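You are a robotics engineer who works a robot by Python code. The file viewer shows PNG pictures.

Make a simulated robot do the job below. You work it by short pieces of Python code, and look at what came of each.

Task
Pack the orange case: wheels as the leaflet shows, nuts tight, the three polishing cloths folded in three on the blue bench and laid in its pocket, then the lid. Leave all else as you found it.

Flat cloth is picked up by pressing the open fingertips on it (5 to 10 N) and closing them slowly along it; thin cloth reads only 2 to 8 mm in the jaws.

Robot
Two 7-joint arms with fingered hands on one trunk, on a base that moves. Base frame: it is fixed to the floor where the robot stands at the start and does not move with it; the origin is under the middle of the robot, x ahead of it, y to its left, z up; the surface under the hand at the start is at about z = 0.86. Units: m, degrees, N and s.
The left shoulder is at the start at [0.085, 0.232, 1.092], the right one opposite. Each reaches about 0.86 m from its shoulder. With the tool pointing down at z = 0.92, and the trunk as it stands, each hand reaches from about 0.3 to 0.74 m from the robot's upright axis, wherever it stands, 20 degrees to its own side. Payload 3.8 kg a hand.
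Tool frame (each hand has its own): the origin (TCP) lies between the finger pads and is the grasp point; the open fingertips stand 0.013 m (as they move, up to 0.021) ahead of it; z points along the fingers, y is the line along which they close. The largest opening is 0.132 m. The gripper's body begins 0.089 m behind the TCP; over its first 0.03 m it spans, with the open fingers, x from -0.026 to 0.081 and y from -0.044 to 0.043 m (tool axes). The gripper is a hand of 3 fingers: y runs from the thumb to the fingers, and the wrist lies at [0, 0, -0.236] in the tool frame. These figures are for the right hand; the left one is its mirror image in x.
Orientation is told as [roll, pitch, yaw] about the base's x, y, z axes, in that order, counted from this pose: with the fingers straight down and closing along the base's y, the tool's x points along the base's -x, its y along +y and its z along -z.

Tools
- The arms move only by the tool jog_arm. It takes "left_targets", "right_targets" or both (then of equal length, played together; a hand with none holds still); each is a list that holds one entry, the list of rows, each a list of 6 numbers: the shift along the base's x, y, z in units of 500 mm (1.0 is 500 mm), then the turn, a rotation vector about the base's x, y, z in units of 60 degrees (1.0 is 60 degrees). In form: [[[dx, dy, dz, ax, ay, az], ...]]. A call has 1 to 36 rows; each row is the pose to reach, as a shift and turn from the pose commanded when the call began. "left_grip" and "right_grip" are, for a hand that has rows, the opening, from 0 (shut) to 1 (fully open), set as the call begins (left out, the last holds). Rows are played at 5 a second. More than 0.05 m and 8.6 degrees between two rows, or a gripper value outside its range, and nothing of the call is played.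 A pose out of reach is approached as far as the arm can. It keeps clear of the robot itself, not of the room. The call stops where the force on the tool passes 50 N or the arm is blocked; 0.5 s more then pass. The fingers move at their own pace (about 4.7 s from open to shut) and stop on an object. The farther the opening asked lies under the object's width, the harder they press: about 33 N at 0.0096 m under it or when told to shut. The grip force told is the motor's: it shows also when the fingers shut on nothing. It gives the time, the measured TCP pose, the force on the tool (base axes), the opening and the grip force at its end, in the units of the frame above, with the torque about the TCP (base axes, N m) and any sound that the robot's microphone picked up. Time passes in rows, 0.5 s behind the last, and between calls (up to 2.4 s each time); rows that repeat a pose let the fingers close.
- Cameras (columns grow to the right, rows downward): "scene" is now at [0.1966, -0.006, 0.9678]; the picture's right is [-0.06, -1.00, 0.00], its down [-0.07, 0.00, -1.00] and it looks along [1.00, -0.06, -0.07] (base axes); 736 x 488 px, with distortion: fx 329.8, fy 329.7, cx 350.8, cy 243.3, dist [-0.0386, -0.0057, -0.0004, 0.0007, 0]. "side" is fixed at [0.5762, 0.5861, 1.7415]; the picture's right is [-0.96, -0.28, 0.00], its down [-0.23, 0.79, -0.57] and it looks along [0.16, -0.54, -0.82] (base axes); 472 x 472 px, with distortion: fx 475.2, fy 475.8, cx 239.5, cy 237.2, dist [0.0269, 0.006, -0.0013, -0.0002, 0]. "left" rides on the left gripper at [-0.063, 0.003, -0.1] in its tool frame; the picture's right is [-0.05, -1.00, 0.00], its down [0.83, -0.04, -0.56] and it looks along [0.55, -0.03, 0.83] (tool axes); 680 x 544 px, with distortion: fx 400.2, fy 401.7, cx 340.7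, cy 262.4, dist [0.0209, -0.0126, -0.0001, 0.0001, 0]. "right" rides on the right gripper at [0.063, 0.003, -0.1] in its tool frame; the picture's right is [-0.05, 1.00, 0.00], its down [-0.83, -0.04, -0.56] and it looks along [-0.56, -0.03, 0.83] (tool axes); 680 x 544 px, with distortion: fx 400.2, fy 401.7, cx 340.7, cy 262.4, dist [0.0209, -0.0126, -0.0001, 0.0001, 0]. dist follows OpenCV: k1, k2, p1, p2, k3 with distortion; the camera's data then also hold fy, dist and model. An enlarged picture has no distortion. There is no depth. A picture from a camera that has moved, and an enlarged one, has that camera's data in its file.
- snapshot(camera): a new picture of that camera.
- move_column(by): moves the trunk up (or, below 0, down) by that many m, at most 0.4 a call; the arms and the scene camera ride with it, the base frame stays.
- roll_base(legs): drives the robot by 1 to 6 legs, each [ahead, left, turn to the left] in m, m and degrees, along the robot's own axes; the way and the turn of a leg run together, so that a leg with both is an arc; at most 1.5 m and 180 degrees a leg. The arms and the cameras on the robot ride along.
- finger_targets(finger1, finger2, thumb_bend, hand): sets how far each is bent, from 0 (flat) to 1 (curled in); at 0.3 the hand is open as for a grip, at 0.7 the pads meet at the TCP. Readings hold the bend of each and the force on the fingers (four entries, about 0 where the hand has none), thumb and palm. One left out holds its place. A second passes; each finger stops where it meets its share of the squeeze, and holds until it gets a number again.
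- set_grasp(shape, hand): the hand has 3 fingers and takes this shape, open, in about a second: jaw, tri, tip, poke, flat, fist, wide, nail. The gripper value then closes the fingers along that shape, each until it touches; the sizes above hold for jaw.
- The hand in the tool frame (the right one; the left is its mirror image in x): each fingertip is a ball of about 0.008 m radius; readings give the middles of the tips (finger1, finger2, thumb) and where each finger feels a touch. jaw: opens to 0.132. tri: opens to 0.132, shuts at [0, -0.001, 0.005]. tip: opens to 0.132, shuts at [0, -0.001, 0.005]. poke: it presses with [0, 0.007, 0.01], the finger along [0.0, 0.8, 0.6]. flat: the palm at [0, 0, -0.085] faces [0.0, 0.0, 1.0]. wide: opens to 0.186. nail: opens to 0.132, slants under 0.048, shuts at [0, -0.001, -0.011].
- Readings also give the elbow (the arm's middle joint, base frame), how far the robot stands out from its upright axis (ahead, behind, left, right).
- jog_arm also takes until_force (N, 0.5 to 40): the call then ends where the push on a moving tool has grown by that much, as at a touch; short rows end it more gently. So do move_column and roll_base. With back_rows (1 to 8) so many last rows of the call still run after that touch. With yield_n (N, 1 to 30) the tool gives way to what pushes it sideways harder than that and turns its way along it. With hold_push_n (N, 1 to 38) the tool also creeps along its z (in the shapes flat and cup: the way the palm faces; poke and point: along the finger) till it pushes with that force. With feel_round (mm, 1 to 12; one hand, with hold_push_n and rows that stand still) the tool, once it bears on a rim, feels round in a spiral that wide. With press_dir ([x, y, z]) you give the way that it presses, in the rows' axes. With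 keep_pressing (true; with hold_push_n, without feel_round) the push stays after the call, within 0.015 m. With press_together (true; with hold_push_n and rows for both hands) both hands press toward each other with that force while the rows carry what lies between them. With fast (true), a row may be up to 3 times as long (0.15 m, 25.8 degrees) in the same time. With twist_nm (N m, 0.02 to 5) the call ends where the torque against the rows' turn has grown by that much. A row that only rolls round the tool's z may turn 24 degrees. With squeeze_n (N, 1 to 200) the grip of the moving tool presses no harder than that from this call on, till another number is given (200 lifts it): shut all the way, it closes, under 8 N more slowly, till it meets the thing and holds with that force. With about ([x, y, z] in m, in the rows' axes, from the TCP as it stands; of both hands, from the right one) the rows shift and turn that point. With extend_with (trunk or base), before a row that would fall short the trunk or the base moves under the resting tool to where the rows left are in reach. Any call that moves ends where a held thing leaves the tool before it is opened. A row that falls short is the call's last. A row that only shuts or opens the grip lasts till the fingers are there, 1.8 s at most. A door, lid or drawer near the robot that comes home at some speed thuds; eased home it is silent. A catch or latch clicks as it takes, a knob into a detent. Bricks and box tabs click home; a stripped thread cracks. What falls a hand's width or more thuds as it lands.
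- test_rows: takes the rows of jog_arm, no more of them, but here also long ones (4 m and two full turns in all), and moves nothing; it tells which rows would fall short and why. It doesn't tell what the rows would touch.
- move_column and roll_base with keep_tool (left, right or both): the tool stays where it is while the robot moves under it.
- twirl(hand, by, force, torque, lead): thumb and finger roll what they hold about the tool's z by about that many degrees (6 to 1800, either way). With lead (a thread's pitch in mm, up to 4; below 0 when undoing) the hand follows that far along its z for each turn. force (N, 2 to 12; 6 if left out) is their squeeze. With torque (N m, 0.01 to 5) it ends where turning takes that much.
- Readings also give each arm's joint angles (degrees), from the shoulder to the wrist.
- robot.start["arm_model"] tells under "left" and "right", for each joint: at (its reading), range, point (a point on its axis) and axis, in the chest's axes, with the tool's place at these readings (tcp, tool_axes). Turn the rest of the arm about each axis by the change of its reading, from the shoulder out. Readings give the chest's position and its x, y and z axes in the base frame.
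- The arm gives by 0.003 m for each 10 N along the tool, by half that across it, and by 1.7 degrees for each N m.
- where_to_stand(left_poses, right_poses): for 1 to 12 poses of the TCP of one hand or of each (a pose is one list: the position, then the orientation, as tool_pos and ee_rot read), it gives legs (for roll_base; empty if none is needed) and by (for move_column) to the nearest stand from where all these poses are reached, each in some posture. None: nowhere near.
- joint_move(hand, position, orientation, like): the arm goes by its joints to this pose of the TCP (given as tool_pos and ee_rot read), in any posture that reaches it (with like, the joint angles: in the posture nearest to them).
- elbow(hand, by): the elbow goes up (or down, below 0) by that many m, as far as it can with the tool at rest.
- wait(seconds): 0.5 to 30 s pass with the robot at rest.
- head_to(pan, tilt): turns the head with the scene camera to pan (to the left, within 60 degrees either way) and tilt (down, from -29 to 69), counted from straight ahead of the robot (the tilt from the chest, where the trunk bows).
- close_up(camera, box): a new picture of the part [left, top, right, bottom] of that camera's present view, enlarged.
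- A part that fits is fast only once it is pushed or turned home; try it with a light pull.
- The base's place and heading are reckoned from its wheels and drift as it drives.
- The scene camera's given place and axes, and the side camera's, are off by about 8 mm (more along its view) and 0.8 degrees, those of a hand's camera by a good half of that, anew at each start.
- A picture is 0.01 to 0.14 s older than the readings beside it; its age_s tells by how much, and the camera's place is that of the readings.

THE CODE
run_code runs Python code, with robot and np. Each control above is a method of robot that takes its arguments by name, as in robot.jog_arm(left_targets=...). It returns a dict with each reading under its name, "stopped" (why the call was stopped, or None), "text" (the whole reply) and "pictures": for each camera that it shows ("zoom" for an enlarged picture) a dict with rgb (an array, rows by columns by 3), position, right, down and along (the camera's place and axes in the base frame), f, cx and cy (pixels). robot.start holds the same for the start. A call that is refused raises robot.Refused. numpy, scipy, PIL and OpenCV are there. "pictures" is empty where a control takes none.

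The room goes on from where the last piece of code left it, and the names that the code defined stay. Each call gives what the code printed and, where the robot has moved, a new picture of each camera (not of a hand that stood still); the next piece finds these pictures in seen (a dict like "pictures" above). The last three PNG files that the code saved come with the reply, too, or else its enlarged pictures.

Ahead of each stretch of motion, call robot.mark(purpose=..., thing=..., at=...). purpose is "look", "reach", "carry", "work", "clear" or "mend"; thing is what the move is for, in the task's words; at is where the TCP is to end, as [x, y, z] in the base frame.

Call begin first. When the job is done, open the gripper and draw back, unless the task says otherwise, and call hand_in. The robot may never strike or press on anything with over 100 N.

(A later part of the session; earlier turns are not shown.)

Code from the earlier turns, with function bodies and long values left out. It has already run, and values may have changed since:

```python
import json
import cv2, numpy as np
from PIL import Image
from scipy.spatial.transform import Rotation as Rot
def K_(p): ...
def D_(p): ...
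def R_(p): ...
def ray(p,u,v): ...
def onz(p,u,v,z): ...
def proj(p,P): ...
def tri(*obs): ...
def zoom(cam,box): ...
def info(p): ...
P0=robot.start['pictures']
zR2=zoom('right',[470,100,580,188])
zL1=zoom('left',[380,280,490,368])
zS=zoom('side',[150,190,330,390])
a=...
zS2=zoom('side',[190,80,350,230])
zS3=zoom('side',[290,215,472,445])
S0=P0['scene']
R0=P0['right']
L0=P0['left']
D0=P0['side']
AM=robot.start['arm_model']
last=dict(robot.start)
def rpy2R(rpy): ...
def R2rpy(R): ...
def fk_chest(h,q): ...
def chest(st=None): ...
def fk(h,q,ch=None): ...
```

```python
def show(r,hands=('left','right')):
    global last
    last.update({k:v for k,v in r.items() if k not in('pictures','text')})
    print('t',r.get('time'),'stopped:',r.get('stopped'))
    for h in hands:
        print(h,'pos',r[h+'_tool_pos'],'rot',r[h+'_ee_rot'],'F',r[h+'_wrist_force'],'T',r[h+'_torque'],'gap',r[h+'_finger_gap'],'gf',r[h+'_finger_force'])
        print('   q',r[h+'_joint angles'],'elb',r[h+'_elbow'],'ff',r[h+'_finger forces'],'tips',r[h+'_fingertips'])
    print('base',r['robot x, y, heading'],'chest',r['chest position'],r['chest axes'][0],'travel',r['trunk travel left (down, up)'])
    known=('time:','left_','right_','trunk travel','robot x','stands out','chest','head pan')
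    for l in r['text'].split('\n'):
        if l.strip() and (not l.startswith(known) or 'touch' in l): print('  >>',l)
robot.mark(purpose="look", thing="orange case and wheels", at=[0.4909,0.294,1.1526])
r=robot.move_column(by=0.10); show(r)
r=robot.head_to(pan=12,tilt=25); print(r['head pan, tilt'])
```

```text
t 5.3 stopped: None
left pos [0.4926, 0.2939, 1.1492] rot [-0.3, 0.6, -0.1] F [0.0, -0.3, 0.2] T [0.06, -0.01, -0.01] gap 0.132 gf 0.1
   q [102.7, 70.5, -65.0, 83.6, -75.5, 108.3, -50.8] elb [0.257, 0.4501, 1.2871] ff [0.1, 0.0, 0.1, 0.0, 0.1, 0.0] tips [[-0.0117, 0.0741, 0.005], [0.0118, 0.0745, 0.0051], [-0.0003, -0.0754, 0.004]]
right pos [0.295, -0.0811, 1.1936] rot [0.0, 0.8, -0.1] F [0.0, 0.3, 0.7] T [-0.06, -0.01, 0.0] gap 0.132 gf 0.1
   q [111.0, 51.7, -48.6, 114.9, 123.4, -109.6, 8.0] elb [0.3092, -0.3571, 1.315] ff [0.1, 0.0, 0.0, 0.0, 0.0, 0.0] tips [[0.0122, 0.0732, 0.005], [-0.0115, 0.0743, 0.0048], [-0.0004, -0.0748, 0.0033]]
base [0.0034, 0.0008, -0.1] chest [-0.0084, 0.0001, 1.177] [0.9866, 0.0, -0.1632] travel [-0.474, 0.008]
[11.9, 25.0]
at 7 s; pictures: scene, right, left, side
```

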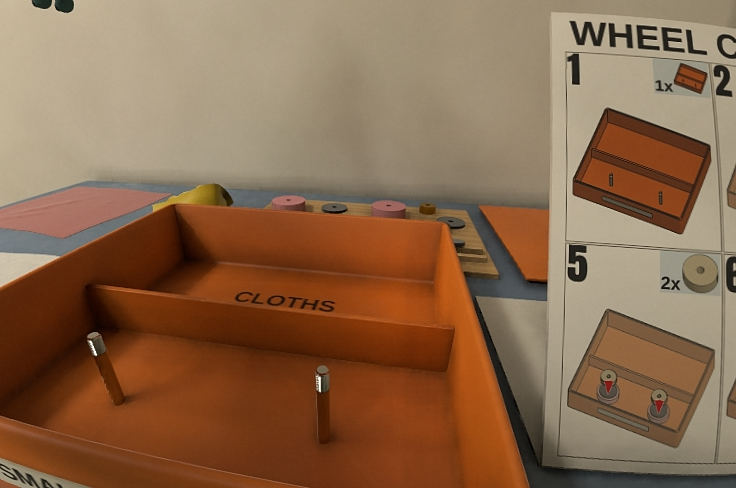

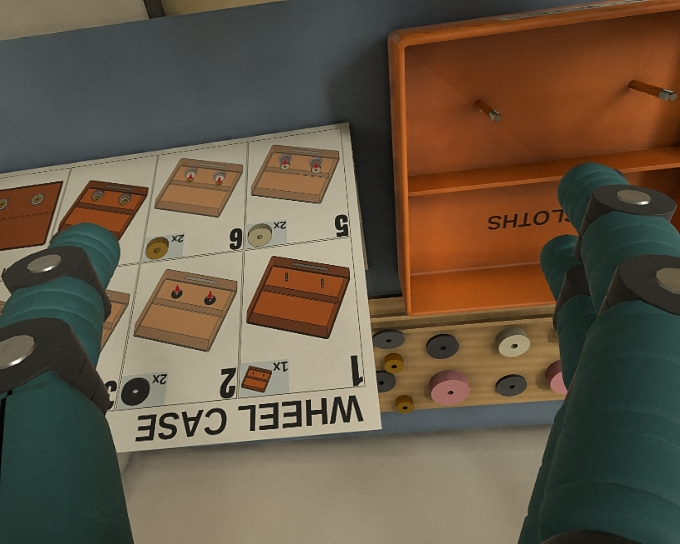

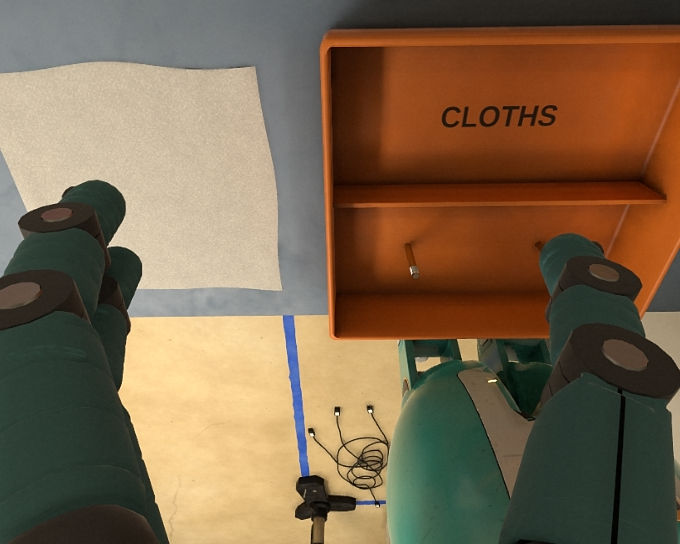

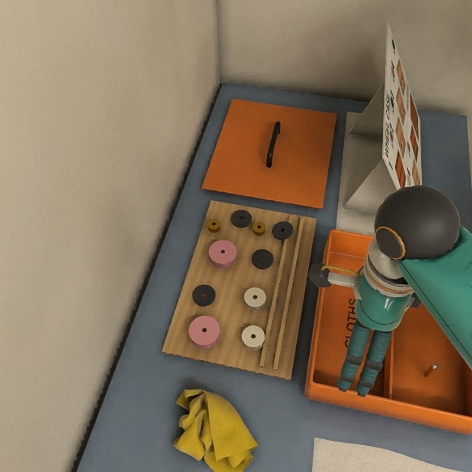

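```python
P1=dict(seen)
zC1=zoom('scene',[290,350,370,450]); zC2=zoom('scene',[65,320,155,415])
zR3=zoom('right',[460,60,680,140])
robot.mark(purpose="look", thing="polishing cloths", at=[0.4926,0.294,1.149])
r=robot.head_to(pan=50,tilt=20); print(r['head pan, tilt'])
```

```text
[45.8, 19.9]
at 8 s; pictures: scene, side, 052_zoom.png, 053_zoom.png, 054_zoom.png
```

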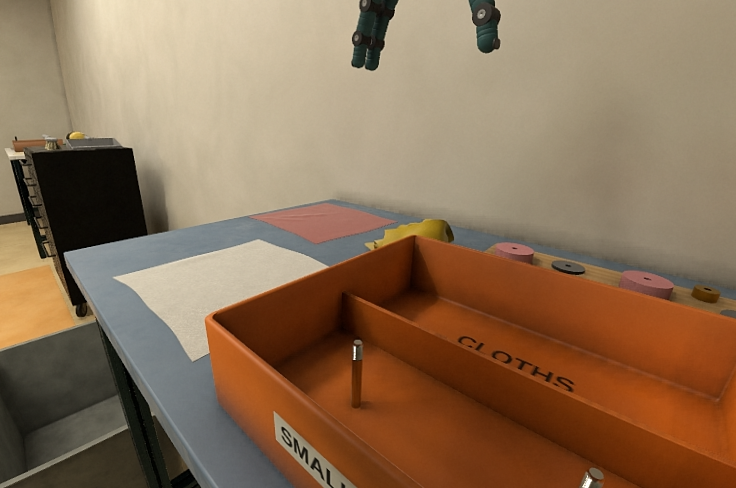

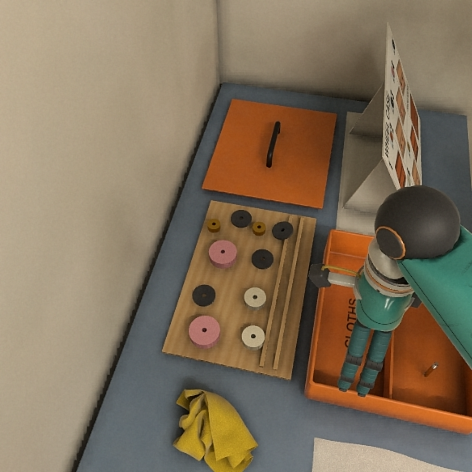

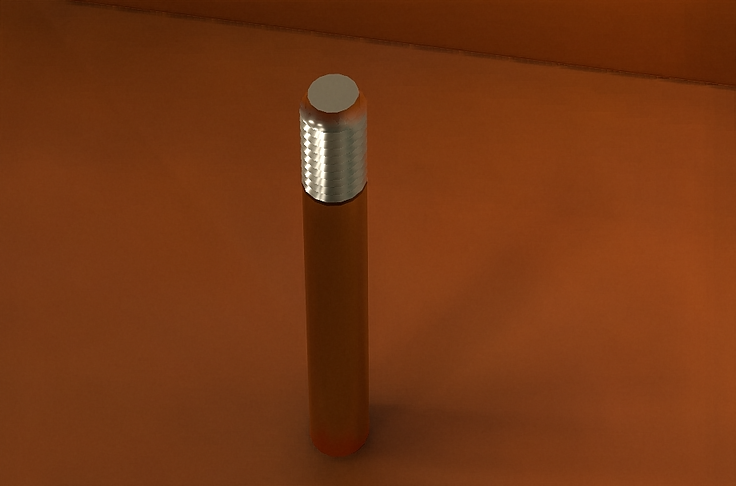

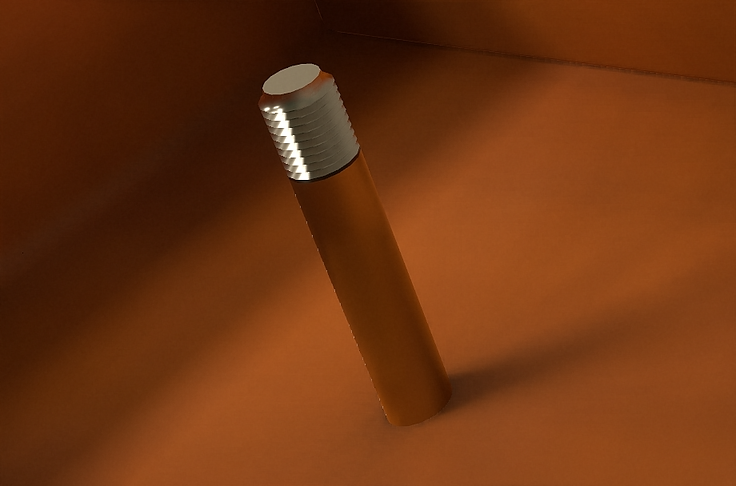

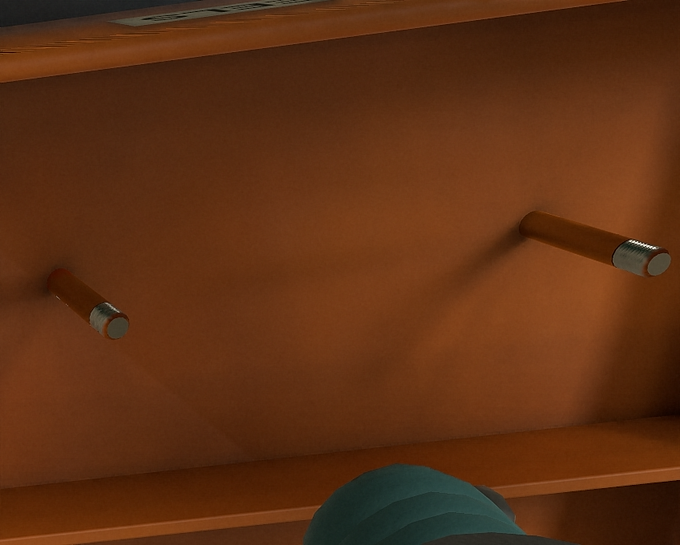

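```python
P2=dict(seen)
z1=zoom('scene',[230,180,470,280]); z2=zoom('side',[165,380,265,472]); z3=zoom('scene',[0,115,140,200])
S2=P2['scene']; info(S2)
for n,pts in {'beige':[(112,278),(258,239),(193,361),(328,266)],'pink':[(249,217),(327,203),(394,221),(315,243)],'bench':[(64,253),(332,199),(205,487)]}.items():
    print(n,[onz(S2,u,v,0.851).round(3) for u,v in pts])
L1=P1['left']
print([onz(L1,u,v,0.851).round(3) for u,v in [(255,66),(281,290),(0,73)]])
print('studR',tri((zC1,333,93),(zR3,118,327),(zR2,447,344)))
print('studL',tri((zC2,291,78),(zR3,659,264),(zL1,338,420)))
print('studR base',tri((zC1,339,440),(zR3,61,281),(zR2,255,188)))
print('studL base',tri((zC2,417,405),(zR3,531,224),(zL1,259,136)))
```

```text
{'position': array([0.1799, 0.0738, 1.07  ]), 'right': array([ 0.7171, -0.697 ,  0.    ]), 'down': array([-0.2373, -0.2441, -0.9403]), 'along': array([ 0.6554,  0.6742, -0.3404]), 'f': 329.8, 'cx': 350.8, 'cy': 243.3, 'fy': 329.7, 'dist': array([-0.0386, -0.0057, -0.0004,  0.0007,  0.    ]), 'model': 'radial', 'age_s': 0.079, 'rgb': (488, 736, 3)}
beige [array([0.228, 0.651, 0.851]), array([0.484, 0.657, 0.851]), array([0.251, 0.371, 0.851]), array([0.498, 0.455, 0.851])]
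pink [array([0.553, 0.825, 0.851]), array([0.795, 0.807, 0.851]), array([0.786, 0.548, 0.851]), array([0.552, 0.558, 0.851])]
bench [array([0.18 , 0.842, 0.851]), array([0.841, 0.838, 0.851]), array([0.21 , 0.24 , 0.851])]
[array([0.493, 0.371, 0.851]), array([0.238, 0.356, 0.851]), array([0.475, 0.602, 0.851])]
studR (array([0.3279, 0.0582, 0.9277]), [0.004, 0.0016, 0.0027])
studL (array([0.3215, 0.2079, 0.9257]), [0.0039, 0.0038, 0.0015])
studR base (array([0.3284, 0.0596, 0.8659]), [0.0049, 0.0017, 0.0035])
studL base (array([0.3207, 0.208 , 0.8674]), [0.0039, 0.0041, 0.0013])
at 8 s; pictures: 057_zoom.png, 058_zoom.png, 059_zoom.png
```

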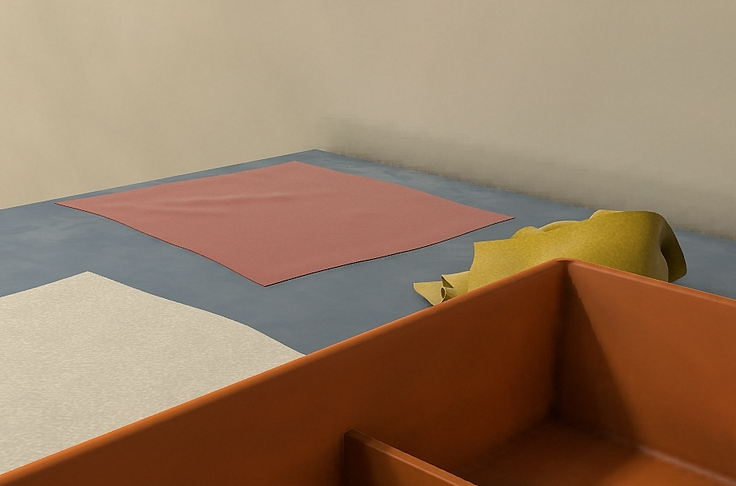

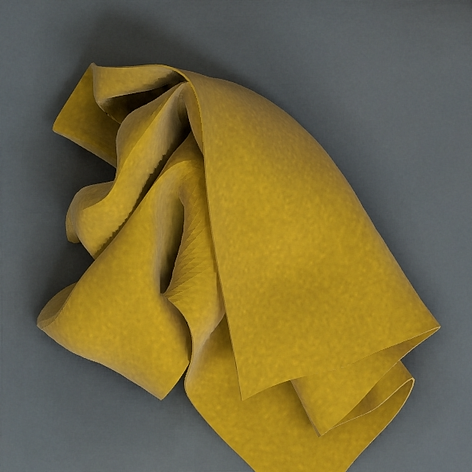

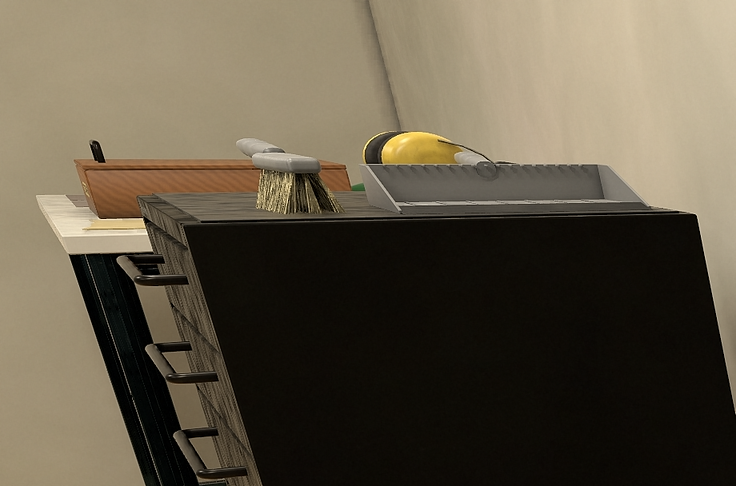

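```python
z1=zoom('scene',[0,135,50,168]); z2=zoom('scene',[355,205,465,265]); z3=zoom('scene',[240,195,400,250])
```

```text
at 8 s; pictures: 060_zoom.png, 061_zoom.png, 062_zoom.png
```

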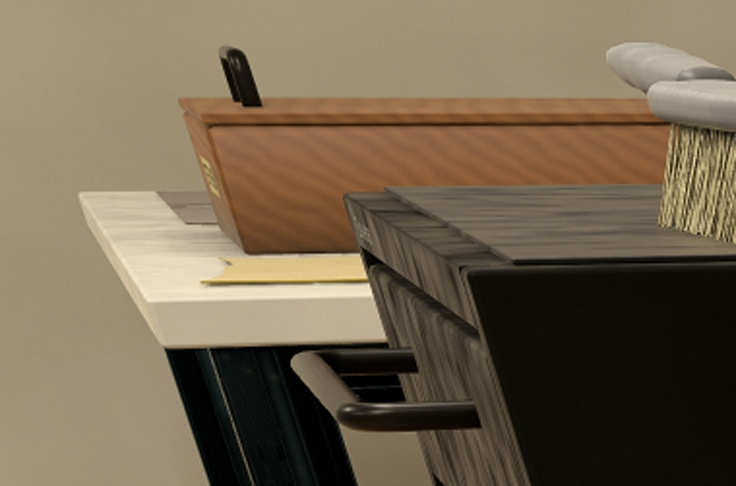

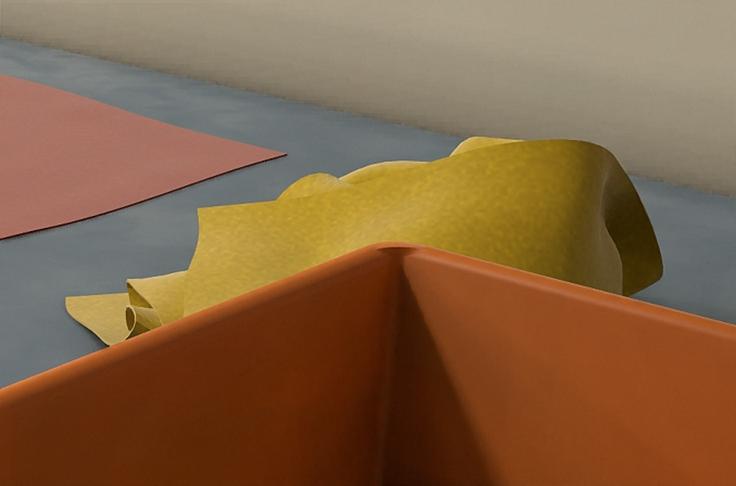

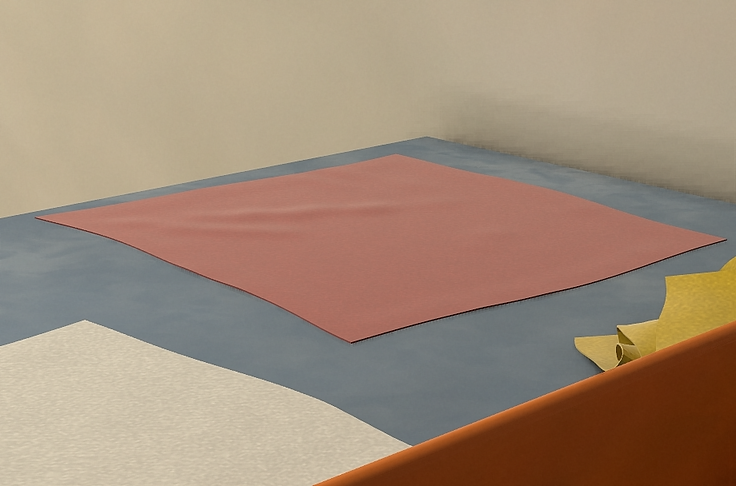

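```python
def wts(l=None,r=None):
    kw={}
    if l: kw['left_poses']=l
    if r: kw['right_poses']=r
    return robot.where_to_stand(**kw)['text'].replace('\n',' | ')
for x in (0.62,0.66,0.70,0.74,0.78,0.82):
    print(x,'both',wts([[x,0.232,0.87,0,0,0]],[[x,-0.232,0.87,0,0,0]]),' || both y+.15', wts([[x,0.382,0.87,0,0,0]],[[x,-0.082,0.87,0,0,0]]))
for pit in (0,-10,-20,-30):
    L=[[0.774,0.169,0.862],[0.76,0.25,0.868],[0.756,-0.044,0.862],[0.809,-0.003,0.865]]
    print(pit,'L only',wts([p+[0,pit,0] for p in L]),'  + studs',wts([p+[0,pit,0] for p in L]+[[0.32,0.21,0.87,0,0,0],[0.328,0.056,0.87,0,0,0]]))
print(rpy2R([0,-20,0]))
```

```text
0.62 both legs: [[0.15, -0.15, 0.0]] | by: 0.0  || both y+.15 legs: [[0.075, 0.15, 0.0]] | by: 0.0
0.66 both legs: [[0.15, -0.15, 0.0]] | by: 0.0  || both y+.15 legs: [[0.075, 0.15, 0.0]] | by: 0.0
0.7 both legs: [[0.15, -0.15, 0.0]] | by: 0.0  || both y+.15 legs: None | by: None
0.74 both legs: [[0.15, -0.15, 0.0]] | by: 0.0  || both y+.15 legs: None | by: None
0.78 both legs: None | by: None  || both y+.15 legs: None | by: None
0.82 both legs: None | by: None  || both y+.15 legs: None | by: None
0 L only legs: [[0.075, 0.0, 0.0], [0.0, 0.0, -60.0]] | by: 0.0   + studs legs: None | by: None
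-10 L only legs: [[0.075, -0.075, 0.0], [0.0, 0.0, -30.0]] | by: -0.1   + studs legs: [[0.0, -0.075, 0.0], [0.0, 0.0, -30.0]] | by: -0.3
-20 L only legs: [[0.075, 0.0, 0.0], [0.0, 0.0, -30.0]] | by: -0.1   + studs legs: [[0.0, 0.0, -30.0]] | by: -0.3
-30 L only legs: [[0.075, -0.075, 0.0], [0.0, 0.0, -15.0]] | by: -0.1   + studs legs: [[0.0, 0.0, -30.0]] | by: -0.3
[[-0.9397  0.      0.342 ]
 [ 0.      1.      0.    ]
 [-0.342   0.     -0.9397]]
at 8 s; pictures: scene, side
```

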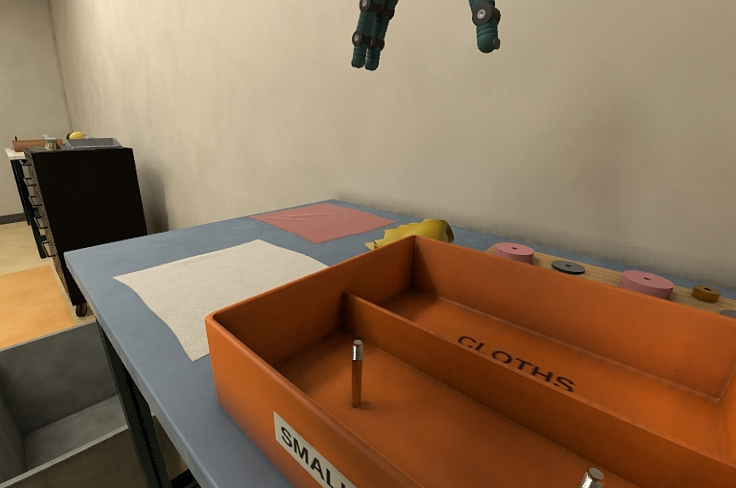

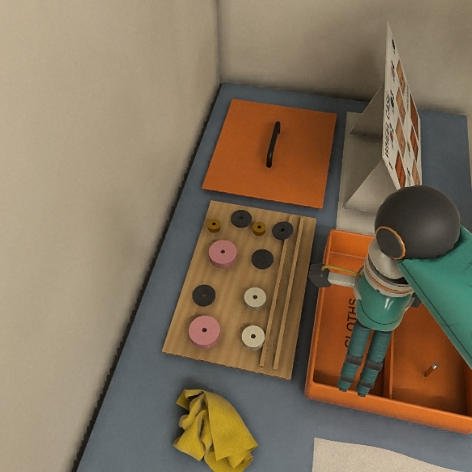

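```python
def ik(h,P,R,q0,ch=None,w_post=0.0,qpref=None,iters=200):
    lim=np.array(AM[h]['range'],float);q=np.array(q0,float)
    for it in range(iters):
        p,Rr,pts,axs=fk(h,q,ch)
        e=np.r_[np.array(P)-p,0.25*Rot.from_matrix(R@Rr.T).as_rotvec()]
        if np.linalg.norm(e)<1e-5: break
        J=np.vstack([np.cross(axs,p-pts).T,0.25*axs.T])
        act=np.ones(7)
        for _ in range(3):
            Ja=J*act
            dq=Ja.T@np.linalg.solve(Ja@Ja.T+1e-4*np.eye(6),e)
            bad=((q<=lim[:,0]+1.01)&(dq<0))|((q>=lim[:,1]-1.01)&(dq>0))
            if not (bad&(act>0)).any(): break
            act[bad]=0
        s=min(1,0.15/(np.abs(dq).max()+1e-9))
        q=np.clip(q+np.degrees(dq*s),lim[:,0]+1,lim[:,1]-1)
    return q,np.linalg.norm(e),pts
def rowto(h,P,R,st=None):
    st=st or last
    p0=np.array(st[h+'_tool_pos']);R0=rpy2R(st[h+'_ee_rot'])
    return list((np.array(P)-p0)/0.5)+list(Rot.from_matrix(R@R0.T).as_rotvec(degrees=True)/60)
def test(h,poses):
    rows=[[float(x) for x in rowto(h,p[:3],rpy2R(p[3:]))] for p in poses]
    try: return robot.test_rows(**{h+'_targets':[rows]})['text'].replace('\n',' | ')
    except Exception as e: return 'ERR '+str(e)
for P in ([0.30,0.0,0.95],[0.26,0.0,0.95],[0.22,0.0,0.95],[0.18,0.0,0.95],[0.25,0.06,0.95],[0.21,0.06,0.95],[0.25,0.17,0.95],[0.22,0.17,0.95],[0.245,0.32,0.95],[0.22,0.32,0.95]):
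    print(P,test('left',[[0.4,P[1],0.95,0,0,0],P+[0,0,0]]))
# right wall from the scene picture at pan -40
import glob; print(sorted(glob.glob('*'))[:20])
```

```text
[0.3, 0.0, 0.95] left hand would fall short: row 2 (row 2: the arm would meet the other arm; short by 0.055 m and 0.0 degrees; the last pose is in reach with the trunk moved by -0.1 m; with extend_with the robot looks for a place from which the rows are in reach) | left fingertips at the last pose, as now bent (base frame): [[0.31, 0.074, 0.948], [0.286, 0.074, 0.948], [0.299, -0.075, 0.949]]
[0.26, 0.0, 0.95] left hand would fall short: row 2 (row 2: the arm would meet the other arm; short by 0.095 m and 0.0 degrees; the last pose is in reach with the trunk moved by -0.05 m; with extend_with the robot looks for a place from which the rows are in reach) | left fingertips at the last pose, as now bent (base frame): [[0.27, 0.074, 0.948], [0.246, 0.074, 0.948], [0.259, -0.075, 0.949]]
[0.22, 0.0, 0.95] left hand would fall short: row 2 (row 2: the arm would meet the other arm; short by 0.135 m and 0.0 degrees; another posture of the arm reaches the last pose; with extend_with the robot looks for a place from which the rows are in reach) | left fingertips at the last pose, as now bent (base frame): [[0.23, 0.074, 0.948], [0.206, 0.074, 0.948], [0.219, -0.075, 0.949]]
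[0.18, 0.0, 0.95] left hand would fall short: row 2 (row 2: the arm would meet the other arm; short by 0.175 m and 0.0 degrees; the last pose is in reach with the trunk moved by -0.15 m; with extend_with the robot looks for a place from which the rows are in reach) | left fingertips at the last pose, as now bent (base frame): [[0.19, 0.074, 0.948], [0.166, 0.074, 0.948], [0.179, -0.075, 0.949]]
[0.25, 0.06, 0.95] every row is in reach | left fingertips at the last pose, as now bent (base frame): [[0.26, 0.134, 0.948], [0.236, 0.134, 0.948], [0.249, -0.015, 0.949]]
[0.21, 0.06, 0.95] left hand would fall short: row 2 (row 2: the arm would meet the robot's body; short by 0.007 m and 0.0 degrees; the last pose is in reach with the trunk moved by -0.15 m; with extend_with the robot looks for a place from which the rows are in reach) | left fingertips at the last pose, as now bent (base frame): [[0.22, 0.134, 0.948], [0.196, 0.134, 0.948], [0.209, -0.015, 0.949]]
[0.25, 0.17, 0.95] left hand would fall short: row 2 (row 2: joint 4 at its end (1 is at the shoulder); short by 0.024 m and 0.0 degrees; another posture of the arm reaches the last pose; with extend_with the robot looks for a place from which the rows are in reach) | left fingertips at the last pose, as now bent (base frame): [[0.26, 0.244, 0.948], [0.236, 0.244, 0.948], [0.249, 0.095, 0.949]]
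[0.22, 0.17, 0.95] left hand would fall short: row 2 (row 2: joint 4 at its end (1 is at the shoulder); short by 0.055 m and 0.0 degrees; the last pose is in reach with the trunk moved by -0.2 m; with extend_with the robot looks for a place from which the rows are in reach) | left fingertips at the last pose, as now bent (base frame): [[0.23, 0.244, 0.948], [0.206, 0.244, 0.948], [0.219, 0.095, 0.949]]
[0.245, 0.32, 0.95] left hand would fall short: row 2 (row 2: joint 4 at its end (1 is at the shoulder); short by 0.016 m and 0.0 degrees; another posture of the arm reaches the last pose; with extend_with the robot looks for a place from which the rows are in reach) | left fingertips at the last pose, as now bent (base frame): [[0.255, 0.394, 0.948], [0.231, 0.394, 0.948], [0.244, 0.245, 0.949]]
[0.22, 0.32, 0.95] left hand would fall short: row 2 (row 2: joint 4 at its end (1 is at the shoulder); short by 0.042 m and 0.0 degrees; the last pose is in reach with the trunk moved by -0.2 m; with extend_with the robot looks for a place from which the rows are in reach) | left fingertips at the last pose, as now bent (base frame): [[0.23, 0.394, 0.948], [0.206, 0.394, 0.948], [0.219, 0.245, 0.949]]
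['now.json', 'pics', 'printed.txt']
at 8 s; pictures: scene, side
```

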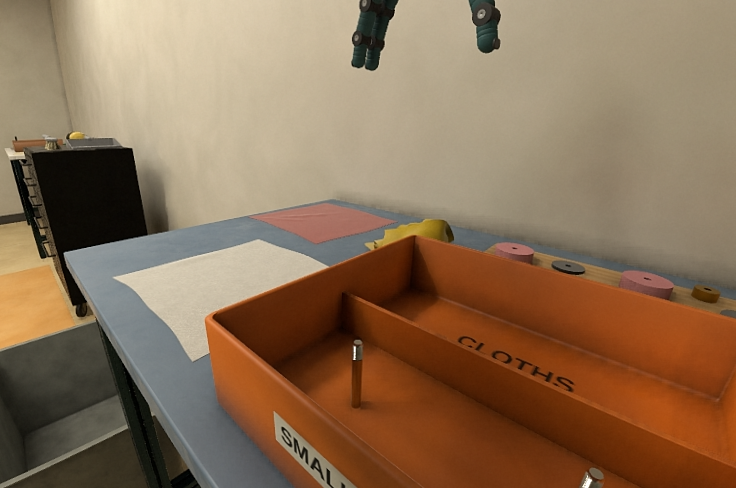

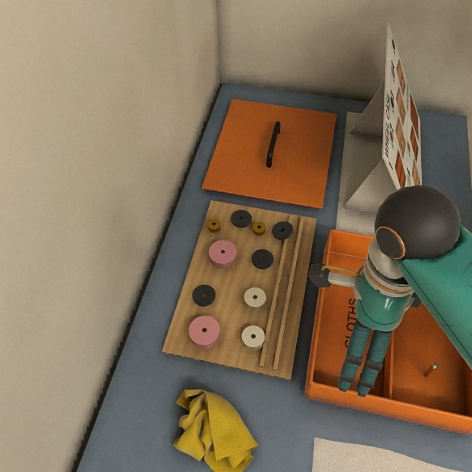

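```python
print(sorted(glob.glob('pics/*'))[:14])
im=Image.open(sorted(glob.glob('pics/*'))[4]); print(im.info)
a=np.radians(-40.1)
Sm=dict(S0); Sm['position']=np.array([0.097+0.1*np.cos(a),0.1*np.sin(a),0.975]); Sm['along']=np.array([np.cos(a),np.sin(a),0]);Sm['right']=np.array([np.sin(a),-np.cos(a),0]);Sm['down']=np.array([0,0,-1.])
print('bench near right',onz(Sm,603,350,0.85),'right edge',onz(Sm,490,330,0.85))
print('corner',tri((Sm,300,60),(D0,218,40)),tri((Sm,300,60),(S0,551,60)))
print('leaflet TL',tri((Sm,89,58),(P1['right'],382,429),(D0,382,157)),'TR',tri((Sm,398,157),(D0,388,24)),'BR',onz(Sm,487,331,0.855),'BL',onz(Sm,117,483,0.855))
```

```text
['pics/000_left.json', 'pics/000_left.png', 'pics/000_right.json', 'pics/000_right.png', 'pics/000_scene.json', 'pics/000_scene.png', 'pics/000_side.json', 'pics/000_side.png', 'pics/001_left.json', 'pics/001_left.png', 'pics/001_right.json', 'pics/001_right.png', 'pics/001_scene.json', 'pics/001_scene.png']
Traceback (most recent call last):
  File "code17", line 3, in <module>
    im=Image.open(sorted(glob.glob('pics/*'))[4]); print(im.info)
PIL.UnidentifiedImageError: cannot identify image file 'pics/000_scene.json'
at 8 s; pictures: none, as the robot has not moved
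```

```python
def loadpic(name):
    d=json.load(open('pics/'+name+'.json')); d['rgb']=np.array(Image.open('pics/'+name+'.png').convert('RGB')); return d
print([f for f in sorted(glob.glob('pics/*scene.json'))][:6])
Sm=loadpic('006_scene'); info(Sm)
print('bench near right',onz(Sm,603,350,0.85),'right edge',onz(Sm,490,330,0.85))
print('corner',tri((Sm,300,60),(D0,218,40)))
print('leaflet TL',tri((Sm,89,58),(P1['right'],382,429),(D0,382,157)),'TR',tri((Sm,398,157),(D0,388,24)),'BR',onz(Sm,487,331,0.855),'BL',onz(Sm,117,483,0.855))
```

```text
['pics/000_scene.json', 'pics/001_scene.json', 'pics/006_scene.json', 'pics/011_scene.json', 'pics/012_scene.json', 'pics/040_scene.json']
{'position': [0.1717, -0.0646, 0.9751], 'right': [-0.6429, -0.766, 0.0], 'down': [0.0, 0.0, -1.0], 'along': [0.766, -0.6429, 0.0], 'f': 329.8, 'cx': 350.8, 'cy': 243.3, 'fy': 329.7, 'dist': [-0.0386, -0.0057, -0.0004, 0.0007, 0], 'model': 'radial', 'age_s': 0.077, 'rgb': (488, 736, 3)}
bench near right [ 0.2688 -0.5314  0.85  ] right edge [ 0.4034 -0.521   0.85  ]
corner (array([ 0.7718, -0.2996,  1.2445]), [0.1315, 0.1315])
leaflet TL (array([ 0.4977, -0.0631,  1.1189]), [0.0042, 0.0031, 0.0032]) TR (array([ 0.5391, -0.4759,  1.1189]), [0.0007, 0.0007]) BR [ 0.3944 -0.4947  0.855 ] BL [ 0.3667 -0.0753  0.855 ]
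at 8 s; pictures: none, as the robot has not moved
```

```python
def Rz(a): return Rot.from_euler('z',a,degrees=True).as_matrix()
def rel(P,yaw,stand,pitch=0):
    # pose seen from 'stand', put in front of the robot as it stands now
    b=last['robot x, y, heading']
    p=Rz(b[2]-stand[2])@(np.array(P)-[stand[0],stand[1],0])+[b[0],b[1],0]
    return list(p)+list(R2rpy(Rz(b[2]-stand[2])@rpy2R([0,pitch,yaw])))
W={'d_rail':[0.657,-0.0325,0.866],'d_far':[0.756,-0.044,0.86],'n1':[0.709,-0.024,0.865],'n2':[0.809,-0.003,0.865],'d_mid':[0.681,0.05,0.86],'p1':[0.766,0.066,0.868],'w1':[0.67,0.15,0.868],'d_left':[0.774,0.169,0.86],
'p2':list(onz(zS,151,330,0.8765)),'w2':list(onz(zS,267,345,0.874)),'sR':[0.328,0.057,0.87],'sL':[0.3215,0.208,0.87],'sRt':[0.328,0.057,0.97],'sLt':[0.3215,0.208,0.97]}
print(W['p2'],W['w2'])
for nm,stand in (('A',(0.05,0.32,-60)),('B',(0.058,0.20,-60))):
    print(nm)
    for k,P in W.items():
        ps=rel(P,0,stand)
        q,e,pts=ik('left',ps[:3],rpy2R(ps[3:]),last['left_joint angles'])
        mid=rel([0.5,0.15,1.0],0,stand)
        t=test('left',[mid,ps])
        print(' ',k,np.round(ps[:3],3),q.round(0),round(e,4),t.split('|')[0][:170])
```

```text
[np.float64(0.7477679207227867), np.float64(0.24608137048410955), np.float64(0.8765)] [np.float64(0.6529198763635867), np.float64(0.23078464394413029), np.float64(0.874)]
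A
  d_rail [0.613 0.349 0.866] [ 82.  49. -75.  45. -88.  80. -17.] 0.0 every row is in reach 
  d_far [0.672 0.429 0.86 ] [ 84.  42. -80.  18. -81.  76. -38.] 0.038 left hand would fall short: row 2 (row 2: the arm is stretched; short by 0.051 m and 0.0 degrees; the last pose is in reach with the trunk moved by -0.1 m; with extend_wi
  n1 [0.632 0.398 0.865] [ 85.  37. -76.  11. -85.  81. -39.] 0.0013 every row is in reach 
  n2 [0.663 0.495 0.865] [ 82.  47. -79.  17. -81.  76. -43.] 0.0484 left hand would fall short: row 2 (row 2: the arm is stretched; short by 0.065 m and 0.0 degrees; the last pose is in reach with the trunk moved by -0.15 m; with extend_w
  d_mid [0.553 0.411 0.86 ] [ 76.  65. -75.  65. -86.  76. -14.] 0.0 every row is in reach 
  p1 [0.582 0.493 0.868] [ 78.  57. -74.  34. -84.  80. -37.] 0.0 every row is in reach 
  w1 [0.461 0.452 0.868] [ 71.  83. -76.  89. -85.  71. -10.] 0.0 every row is in reach 
  d_left [0.497 0.551 0.86 ] [ 69.  77. -75.  60. -80.  74. -33.] 0.0 every row is in reach 
  p2 [0.417 0.567 0.876] [ 66.  93. -77.  81. -77.  68. -29.] 0.0 every row is in reach 
  w2 [0.383 0.478 0.874] [ 66.  97. -78. 104. -84.  65.  -9.] 0.0 every row is in reach 
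  sR [0.37  0.109 0.87 ] [ 84.  52. -81. 118. -99.  79.  55.] 0.0 every row is in reach 
  sL [0.236 0.18  0.87 ] [  40.   49.  -40.  143. -113.  114.   54.] 0.0169 left hand would fall short: row 2 (row 2: joint 4, 6 at its end (1 is at the shoulder); short by 0.051 m and 0.0 degrees; the last pose is in reach with the trunk moved b
  sRt [0.37  0.109 0.97 ] [ 95.  57. -76. 121. -85.  85.  54.] 0.0 every row is in reach 
  sLt [0.236 0.18  0.97 ] [ 60.  54. -36. 143. -84. 114.  66.] 0.0276 left hand would fall short: row 2 (row 2: joint 4 at its end (1 is at the shoulder); short by 0.057 m and 0.0 degrees; another posture of the arm reaches the last pose; w
B
  d_rail [0.505 0.402 0.866] [ 74.  74. -76.  82. -87.  74.  -6.] 0.0 every row is in reach 
  d_far [0.565 0.482 0.86 ] [ 76.  63. -74.  48. -84.  78. -30.] 0.0 every row is in reach 
  n1 [0.524 0.452 0.865] [ 74.  72. -75.  70. -85.  75. -17.] 0.0 every row is in reach 
  n2 [0.556 0.549 0.865] [ 76.  61. -74.  31. -82.  80. -45.] 0.0 every row is in reach 
  d_mid [0.446 0.465 0.86 ] [ 69.  86. -77.  91. -85.  69. -11.] 0.0 every row is in reach 
  p1 [0.474 0.546 0.868] [ 69.  82. -75.  69. -79.  72. -29.] 0.0 every row is in reach 
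  w1 [0.354 0.505 0.868] [ 64. 102. -80. 105. -82.  61. -14.] 0.0 every row is in reach 
  d_left [0.389 0.605 0.86 ] [ 62.  96. -80.  78. -73.  64. -36.] 0.0 every row is in reach 
  p2 [0.309 0.621 0.876] [ 61. 109. -86.  91. -69.  57. -40.] 0.0 every row is in reach 
  w2 [0.275 0.531 0.874] [ 62. 115. -87. 114. -80.  53. -20.] 0.0 every row is in reach 
  sR [0.263 0.163 0.87 ] [  77.   63.  -80.  143. -107.   81.   67.] 0.0 left hand would fall short: row 2 (row 2: joint 4, 6 at its end (1 is at the shoulder); short by 0.15 m and 0.0 degrees; another posture of the arm reaches the last pose;
  sL [0.129 0.233 0.87 ] [  19.   54.  -26.  143. -108.  114.   39.] 0.0937 left hand would fall short: row 2 (row 2: joint 4 at its end (1 is at the shoulder); short by 0.203 m and 0.0 degrees; the last pose is in reach with the trunk moved by -
  sRt [0.263 0.163 0.97 ] [ 62.  52. -37. 143. -88. 114.  67.] 0.0061 left hand would fall short: row 2 (row 2: joint 4, 6 at its end (1 is at the shoulder); short by 0.112 m and 0.0 degrees; another posture of the arm reaches the last pose
  sLt [0.129 0.233 0.97 ] [ 42.  66. -18. 143. -72. 114.  53.] 0.1106 left hand would fall short: row 2 (row 2: joint 4 at its end (1 is at the shoulder); short by 0.162 m and 0.0 degrees; the last pose is in reach with the trunk moved by -
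at 8 s; pictures: scene, side
```

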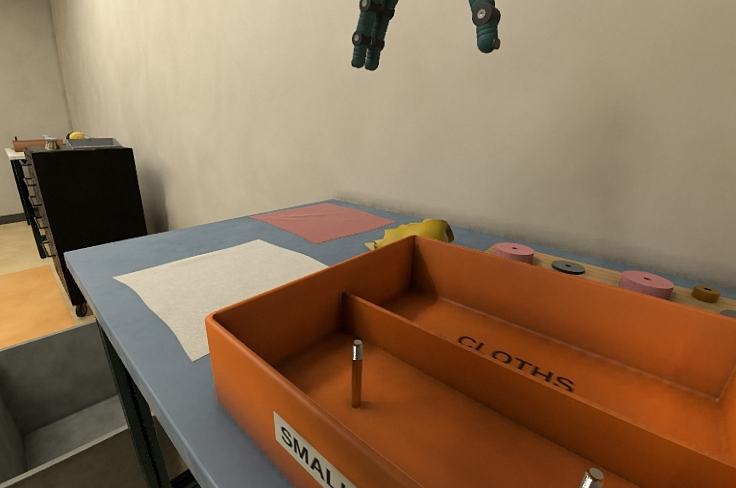

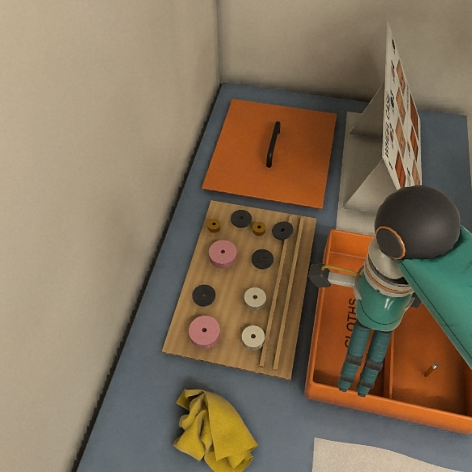

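```python
for P in ([0.87,0.2],[0.86,0.3],[0.85,0.4],[0.84,0.47],[0.80,0.47],[0.76,0.47],[0.80,0.32],[0.78,0.7],[0.7,0.7]):
    print(P,wts([P+[0.87,0,0,0]]))
Sa=loadpic('011_scene')
for z in (0.25,0.3,0.35,0.4):
    print(z,'bin',onz(Sa,157,430,z),onz(Sa,0,372,z),onz(Sa,20,487,z),'|',onz(S2,0,350,z),onz(S2,97,322,z),onz(S2,0,482,z),onz(S2,127,428,z))
print('cabinet wheel',onz(S2,80,316,0.0),'leg',onz(S2,160,485,0.5),onz(S2,97,322,0.8))
```

```text
[0.87, 0.2] legs: [[0.075, 0.075, 0.0], [0.0, 0.0, -60.0]] | by: 0.0
[0.86, 0.3] legs: [[0.075, 0.15, 0.0], [0.0, 0.0, -60.0]] | by: 0.0
[0.85, 0.4] legs: [[0.075, 0.225, 0.0], [0.0, 0.0, -60.0]] | by: 0.0
[0.84, 0.47] legs: [[0.075, 0.3, 0.0], [0.0, 0.0, -60.0]] | by: 0.0
[0.8, 0.47] legs: [[0.075, 0.3, 0.0], [0.0, 0.0, -60.0]] | by: 0.0
[0.76, 0.47] legs: [[0.075, 0.225, 0.0], [0.0, 0.0, -60.0]] | by: 0.0
[0.8, 0.32] legs: [[0.075, 0.15, 0.0], [0.0, 0.0, -60.0]] | by: 0.0
[0.78, 0.7] legs: [[0.15, 0.45, 0.0], [0.0, 0.0, -15.0]] | by: 0.0
[0.7, 0.7] legs: [[0.15, 0.45, 0.0], [0.0, 0.0, -15.0]] | by: 0.0
0.25 bin [0.3397 1.0725 0.25  ] [-0.0548  1.8252  0.25  ] [0.018  1.0712 0.25  ] | [-0.1233  1.776   0.25  ] [0.2189 1.7472 0.25  ] [-0.1119  1.0452  0.25  ] [0.1901 1.0192 0.25  ]
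0.3 bin [0.3275 1.0019 0.3   ] [-0.0391  1.7014  0.3   ] [0.0286 1.0007 0.3   ] | [-0.1048  1.6722  0.3   ] [0.2165 1.6452 0.3   ] [-0.0941  0.986   0.3   ] [0.1895 0.9616 0.3   ]
0.35 bin [0.3153 0.9313 0.35  ] [-0.0234  1.5776  0.35  ] [0.0391 0.9302 0.35  ] | [-0.0863  1.5684  0.35  ] [0.2141 1.5431 0.35  ] [-0.0763  0.9267  0.35  ] [0.1888 0.9039 0.35  ]
0.4 bin [0.3031 0.8607 0.4   ] [-0.0078  1.4538  0.4   ] [0.0496 0.8597 0.4   ] | [-0.0678  1.4646  0.4   ] [0.2117 1.4411 0.4   ] [-0.0585  0.8675  0.4   ] [0.1882 0.8463 0.4   ]
cabinet wheel [0.162  2.4077 0.    ] leg [0.201 0.562 0.5  ] [0.1927 0.6248 0.8   ]
at 8 s; pictures: scene, side
```

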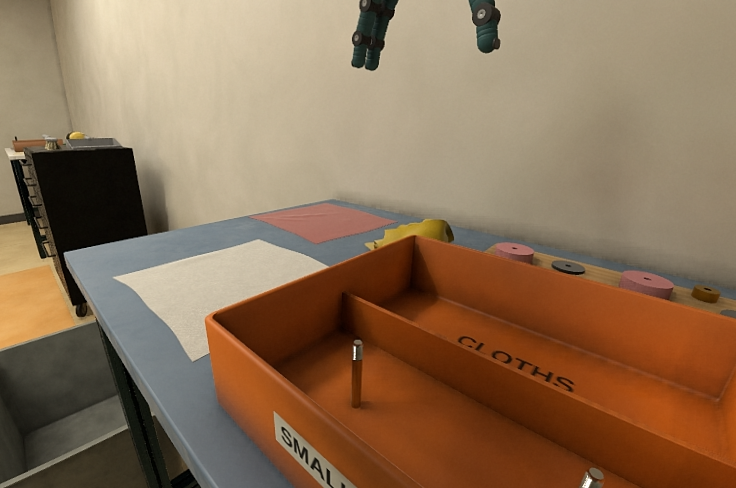

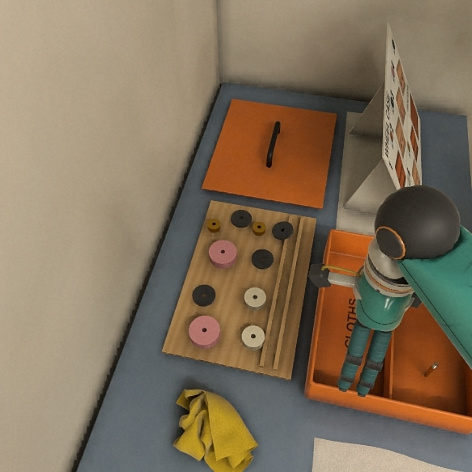

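```python
def leg_to(x,y,hd):
    b=last['robot x, y, heading'];th=np.radians(((hd-b[2]+180)%360)-180)
    d=(Rz(-b[2])@np.array([x-b[0],y-b[1],0]))[:2]
    V=np.eye(2) if abs(th)<1e-4 else np.array([[np.sin(th),-(1-np.cos(th))],[1-np.cos(th),np.sin(th)]])/th
    v=np.linalg.solve(V,d)
    return [float(v[0]),float(v[1]),float(np.degrees(th))]
def ride(h,x,y,hd):
    b=last['robot x, y, heading'];p=np.array(last[h+'_tool_pos'])
    return [float(v) for v in Rz(hd-b[2])@(p-[b[0],b[1],0])+[x,y,0]]
def drive(x,y,hd,purpose,thing,h='left',hands=('left',),**kw):
    robot.mark(purpose=purpose,thing=thing,at=ride(h,x,y,hd))
    r=robot.roll_base(legs=[leg_to(x,y,hd)],**kw); show(r,hands); return r
print(leg_to(0.052,0.39,-60))
r=drive(0.052,0.39,-60,'reach','wheels (dark disc)',hands=('left','right'))
r=robot.head_to(pan=45,tilt=30); print(r['head pan, tilt'])
```

```text
[-0.16001467556842178, 0.3782140998154528, -59.9]
t 12.3 stopped: None
left pos [0.5484, 0.1154, 1.1523] rot [-0.3, 0.2, -59.2] F [0.0, -0.2, 0.1] T [0.04, -0.01, 0.01] gap 0.132 gf 0.0
   q [102.9, 70.6, -65.0, 83.6, -75.5, 108.3, -50.8] elb [0.5609, 0.3959, 1.2889] ff [0.0, 0.0, 0.0, 0.0, 0.0, 0.1] tips [[-0.0117, 0.0741, 0.005], [0.0118, 0.0745, 0.0051], [-0.0003, -0.0754, 0.004]]
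right pos [0.1243, 0.0926, 1.1959] rot [0.0, 0.5, -59.1] F [0.3, 0.0, 0.0] T [0.0, 0.04, 0.0] gap 0.132 gf 0.2
   q [111.2, 51.7, -48.5, 114.9, 123.5, -109.6, 8.1] elb [-0.1039, -0.062, 1.317] ff [0.0, 0.0, 0.0, 0.1, 0.1, 0.0] tips [[0.0122, 0.0732, 0.005], [-0.0115, 0.0743, 0.0048], [-0.0004, -0.0748, 0.0033]]
base [0.0463, 0.384, -59.1] chest [0.0384, 0.3943, 1.1773] [0.5073, -0.8466, -0.1608] travel [-0.474, 0.008]
[45.0, 30.0]
at 13 s; pictures: scene, right, left, side
```

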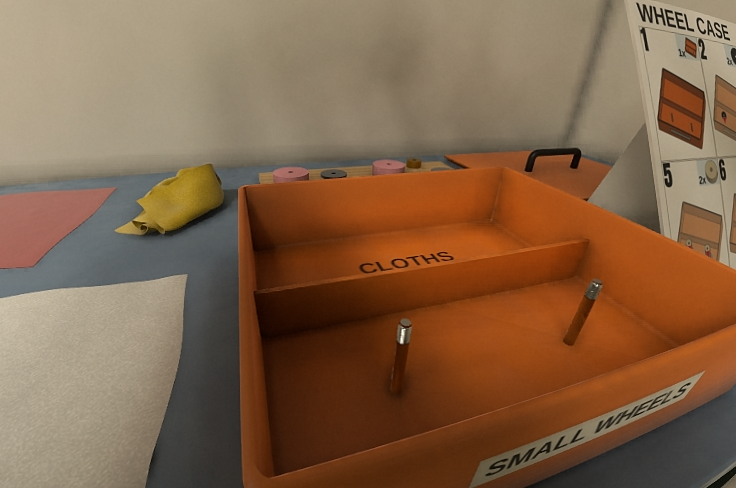

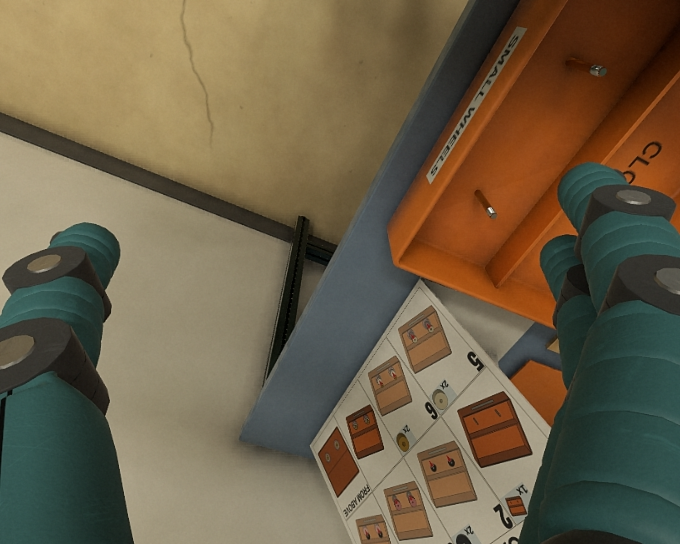

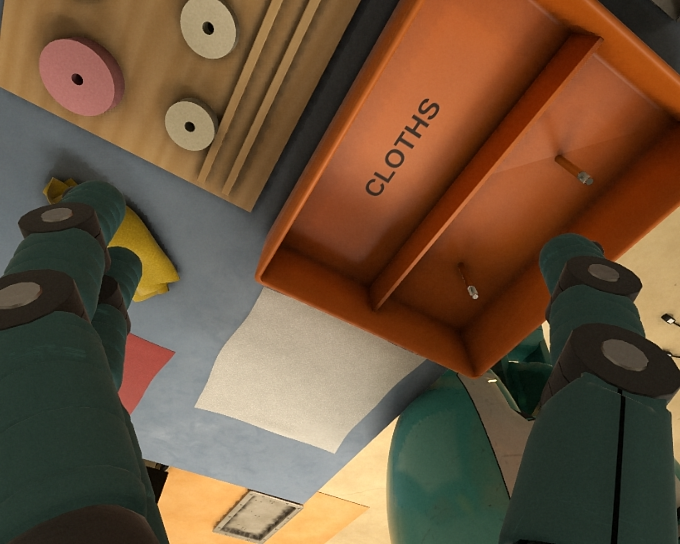

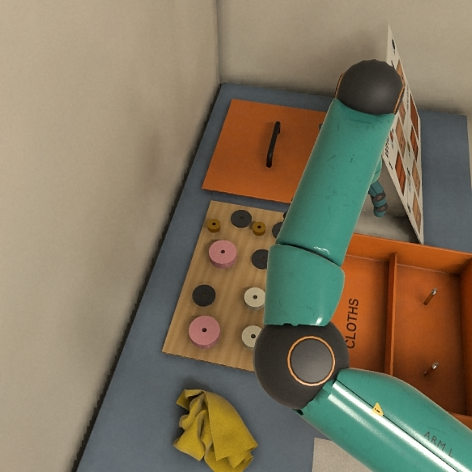

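```python
P3=dict(seen)
def zoomat(cam,u,v,half=55):
    W_,H_={'scene':(736,488),'side':(472,472),'left':(680,544),'right':(680,544)}[cam]
    hw=half;hh=half*H_/W_
    u=min(max(u,hw),W_-hw);v=min(max(v,hh),H_-hh)
    return zoom(cam,[int(u-hw),int(v-hh),int(u+hw),int(v+hh)])
def sheet(imgs,name='sheet.png',cols=None,size=None):
    ims=[Image.fromarray(np.asarray(i['rgb'] if isinstance(i,dict) else i).astype(np.uint8)) for i in imgs]
    cols=cols or len(ims);w=max(i.width for i in ims);h=max(i.height for i in ims)
    S=Image.new('RGB',(w*cols,h*((len(ims)+cols-1)//cols)))
    for k,i in enumerate(ims): S.paste(i,((k%cols)*w,(k//cols)*h))
    S.save(name)
a1=zoomat('left',472,285);a2=zoomat('left',578,172);a3=zoomat('scene',402,345,60);a4=zoomat('scene',588,305,60)
a5=zoomat('left',190,125);a6=zoomat('left',80,78)
sheet([a1,a2],'s1.png');sheet([a3,a4],'s2.png');sheet([a5,a6],'s3.png')
```

```text
at 13 s; pictures: s1.png, s2.png, s3.png
```

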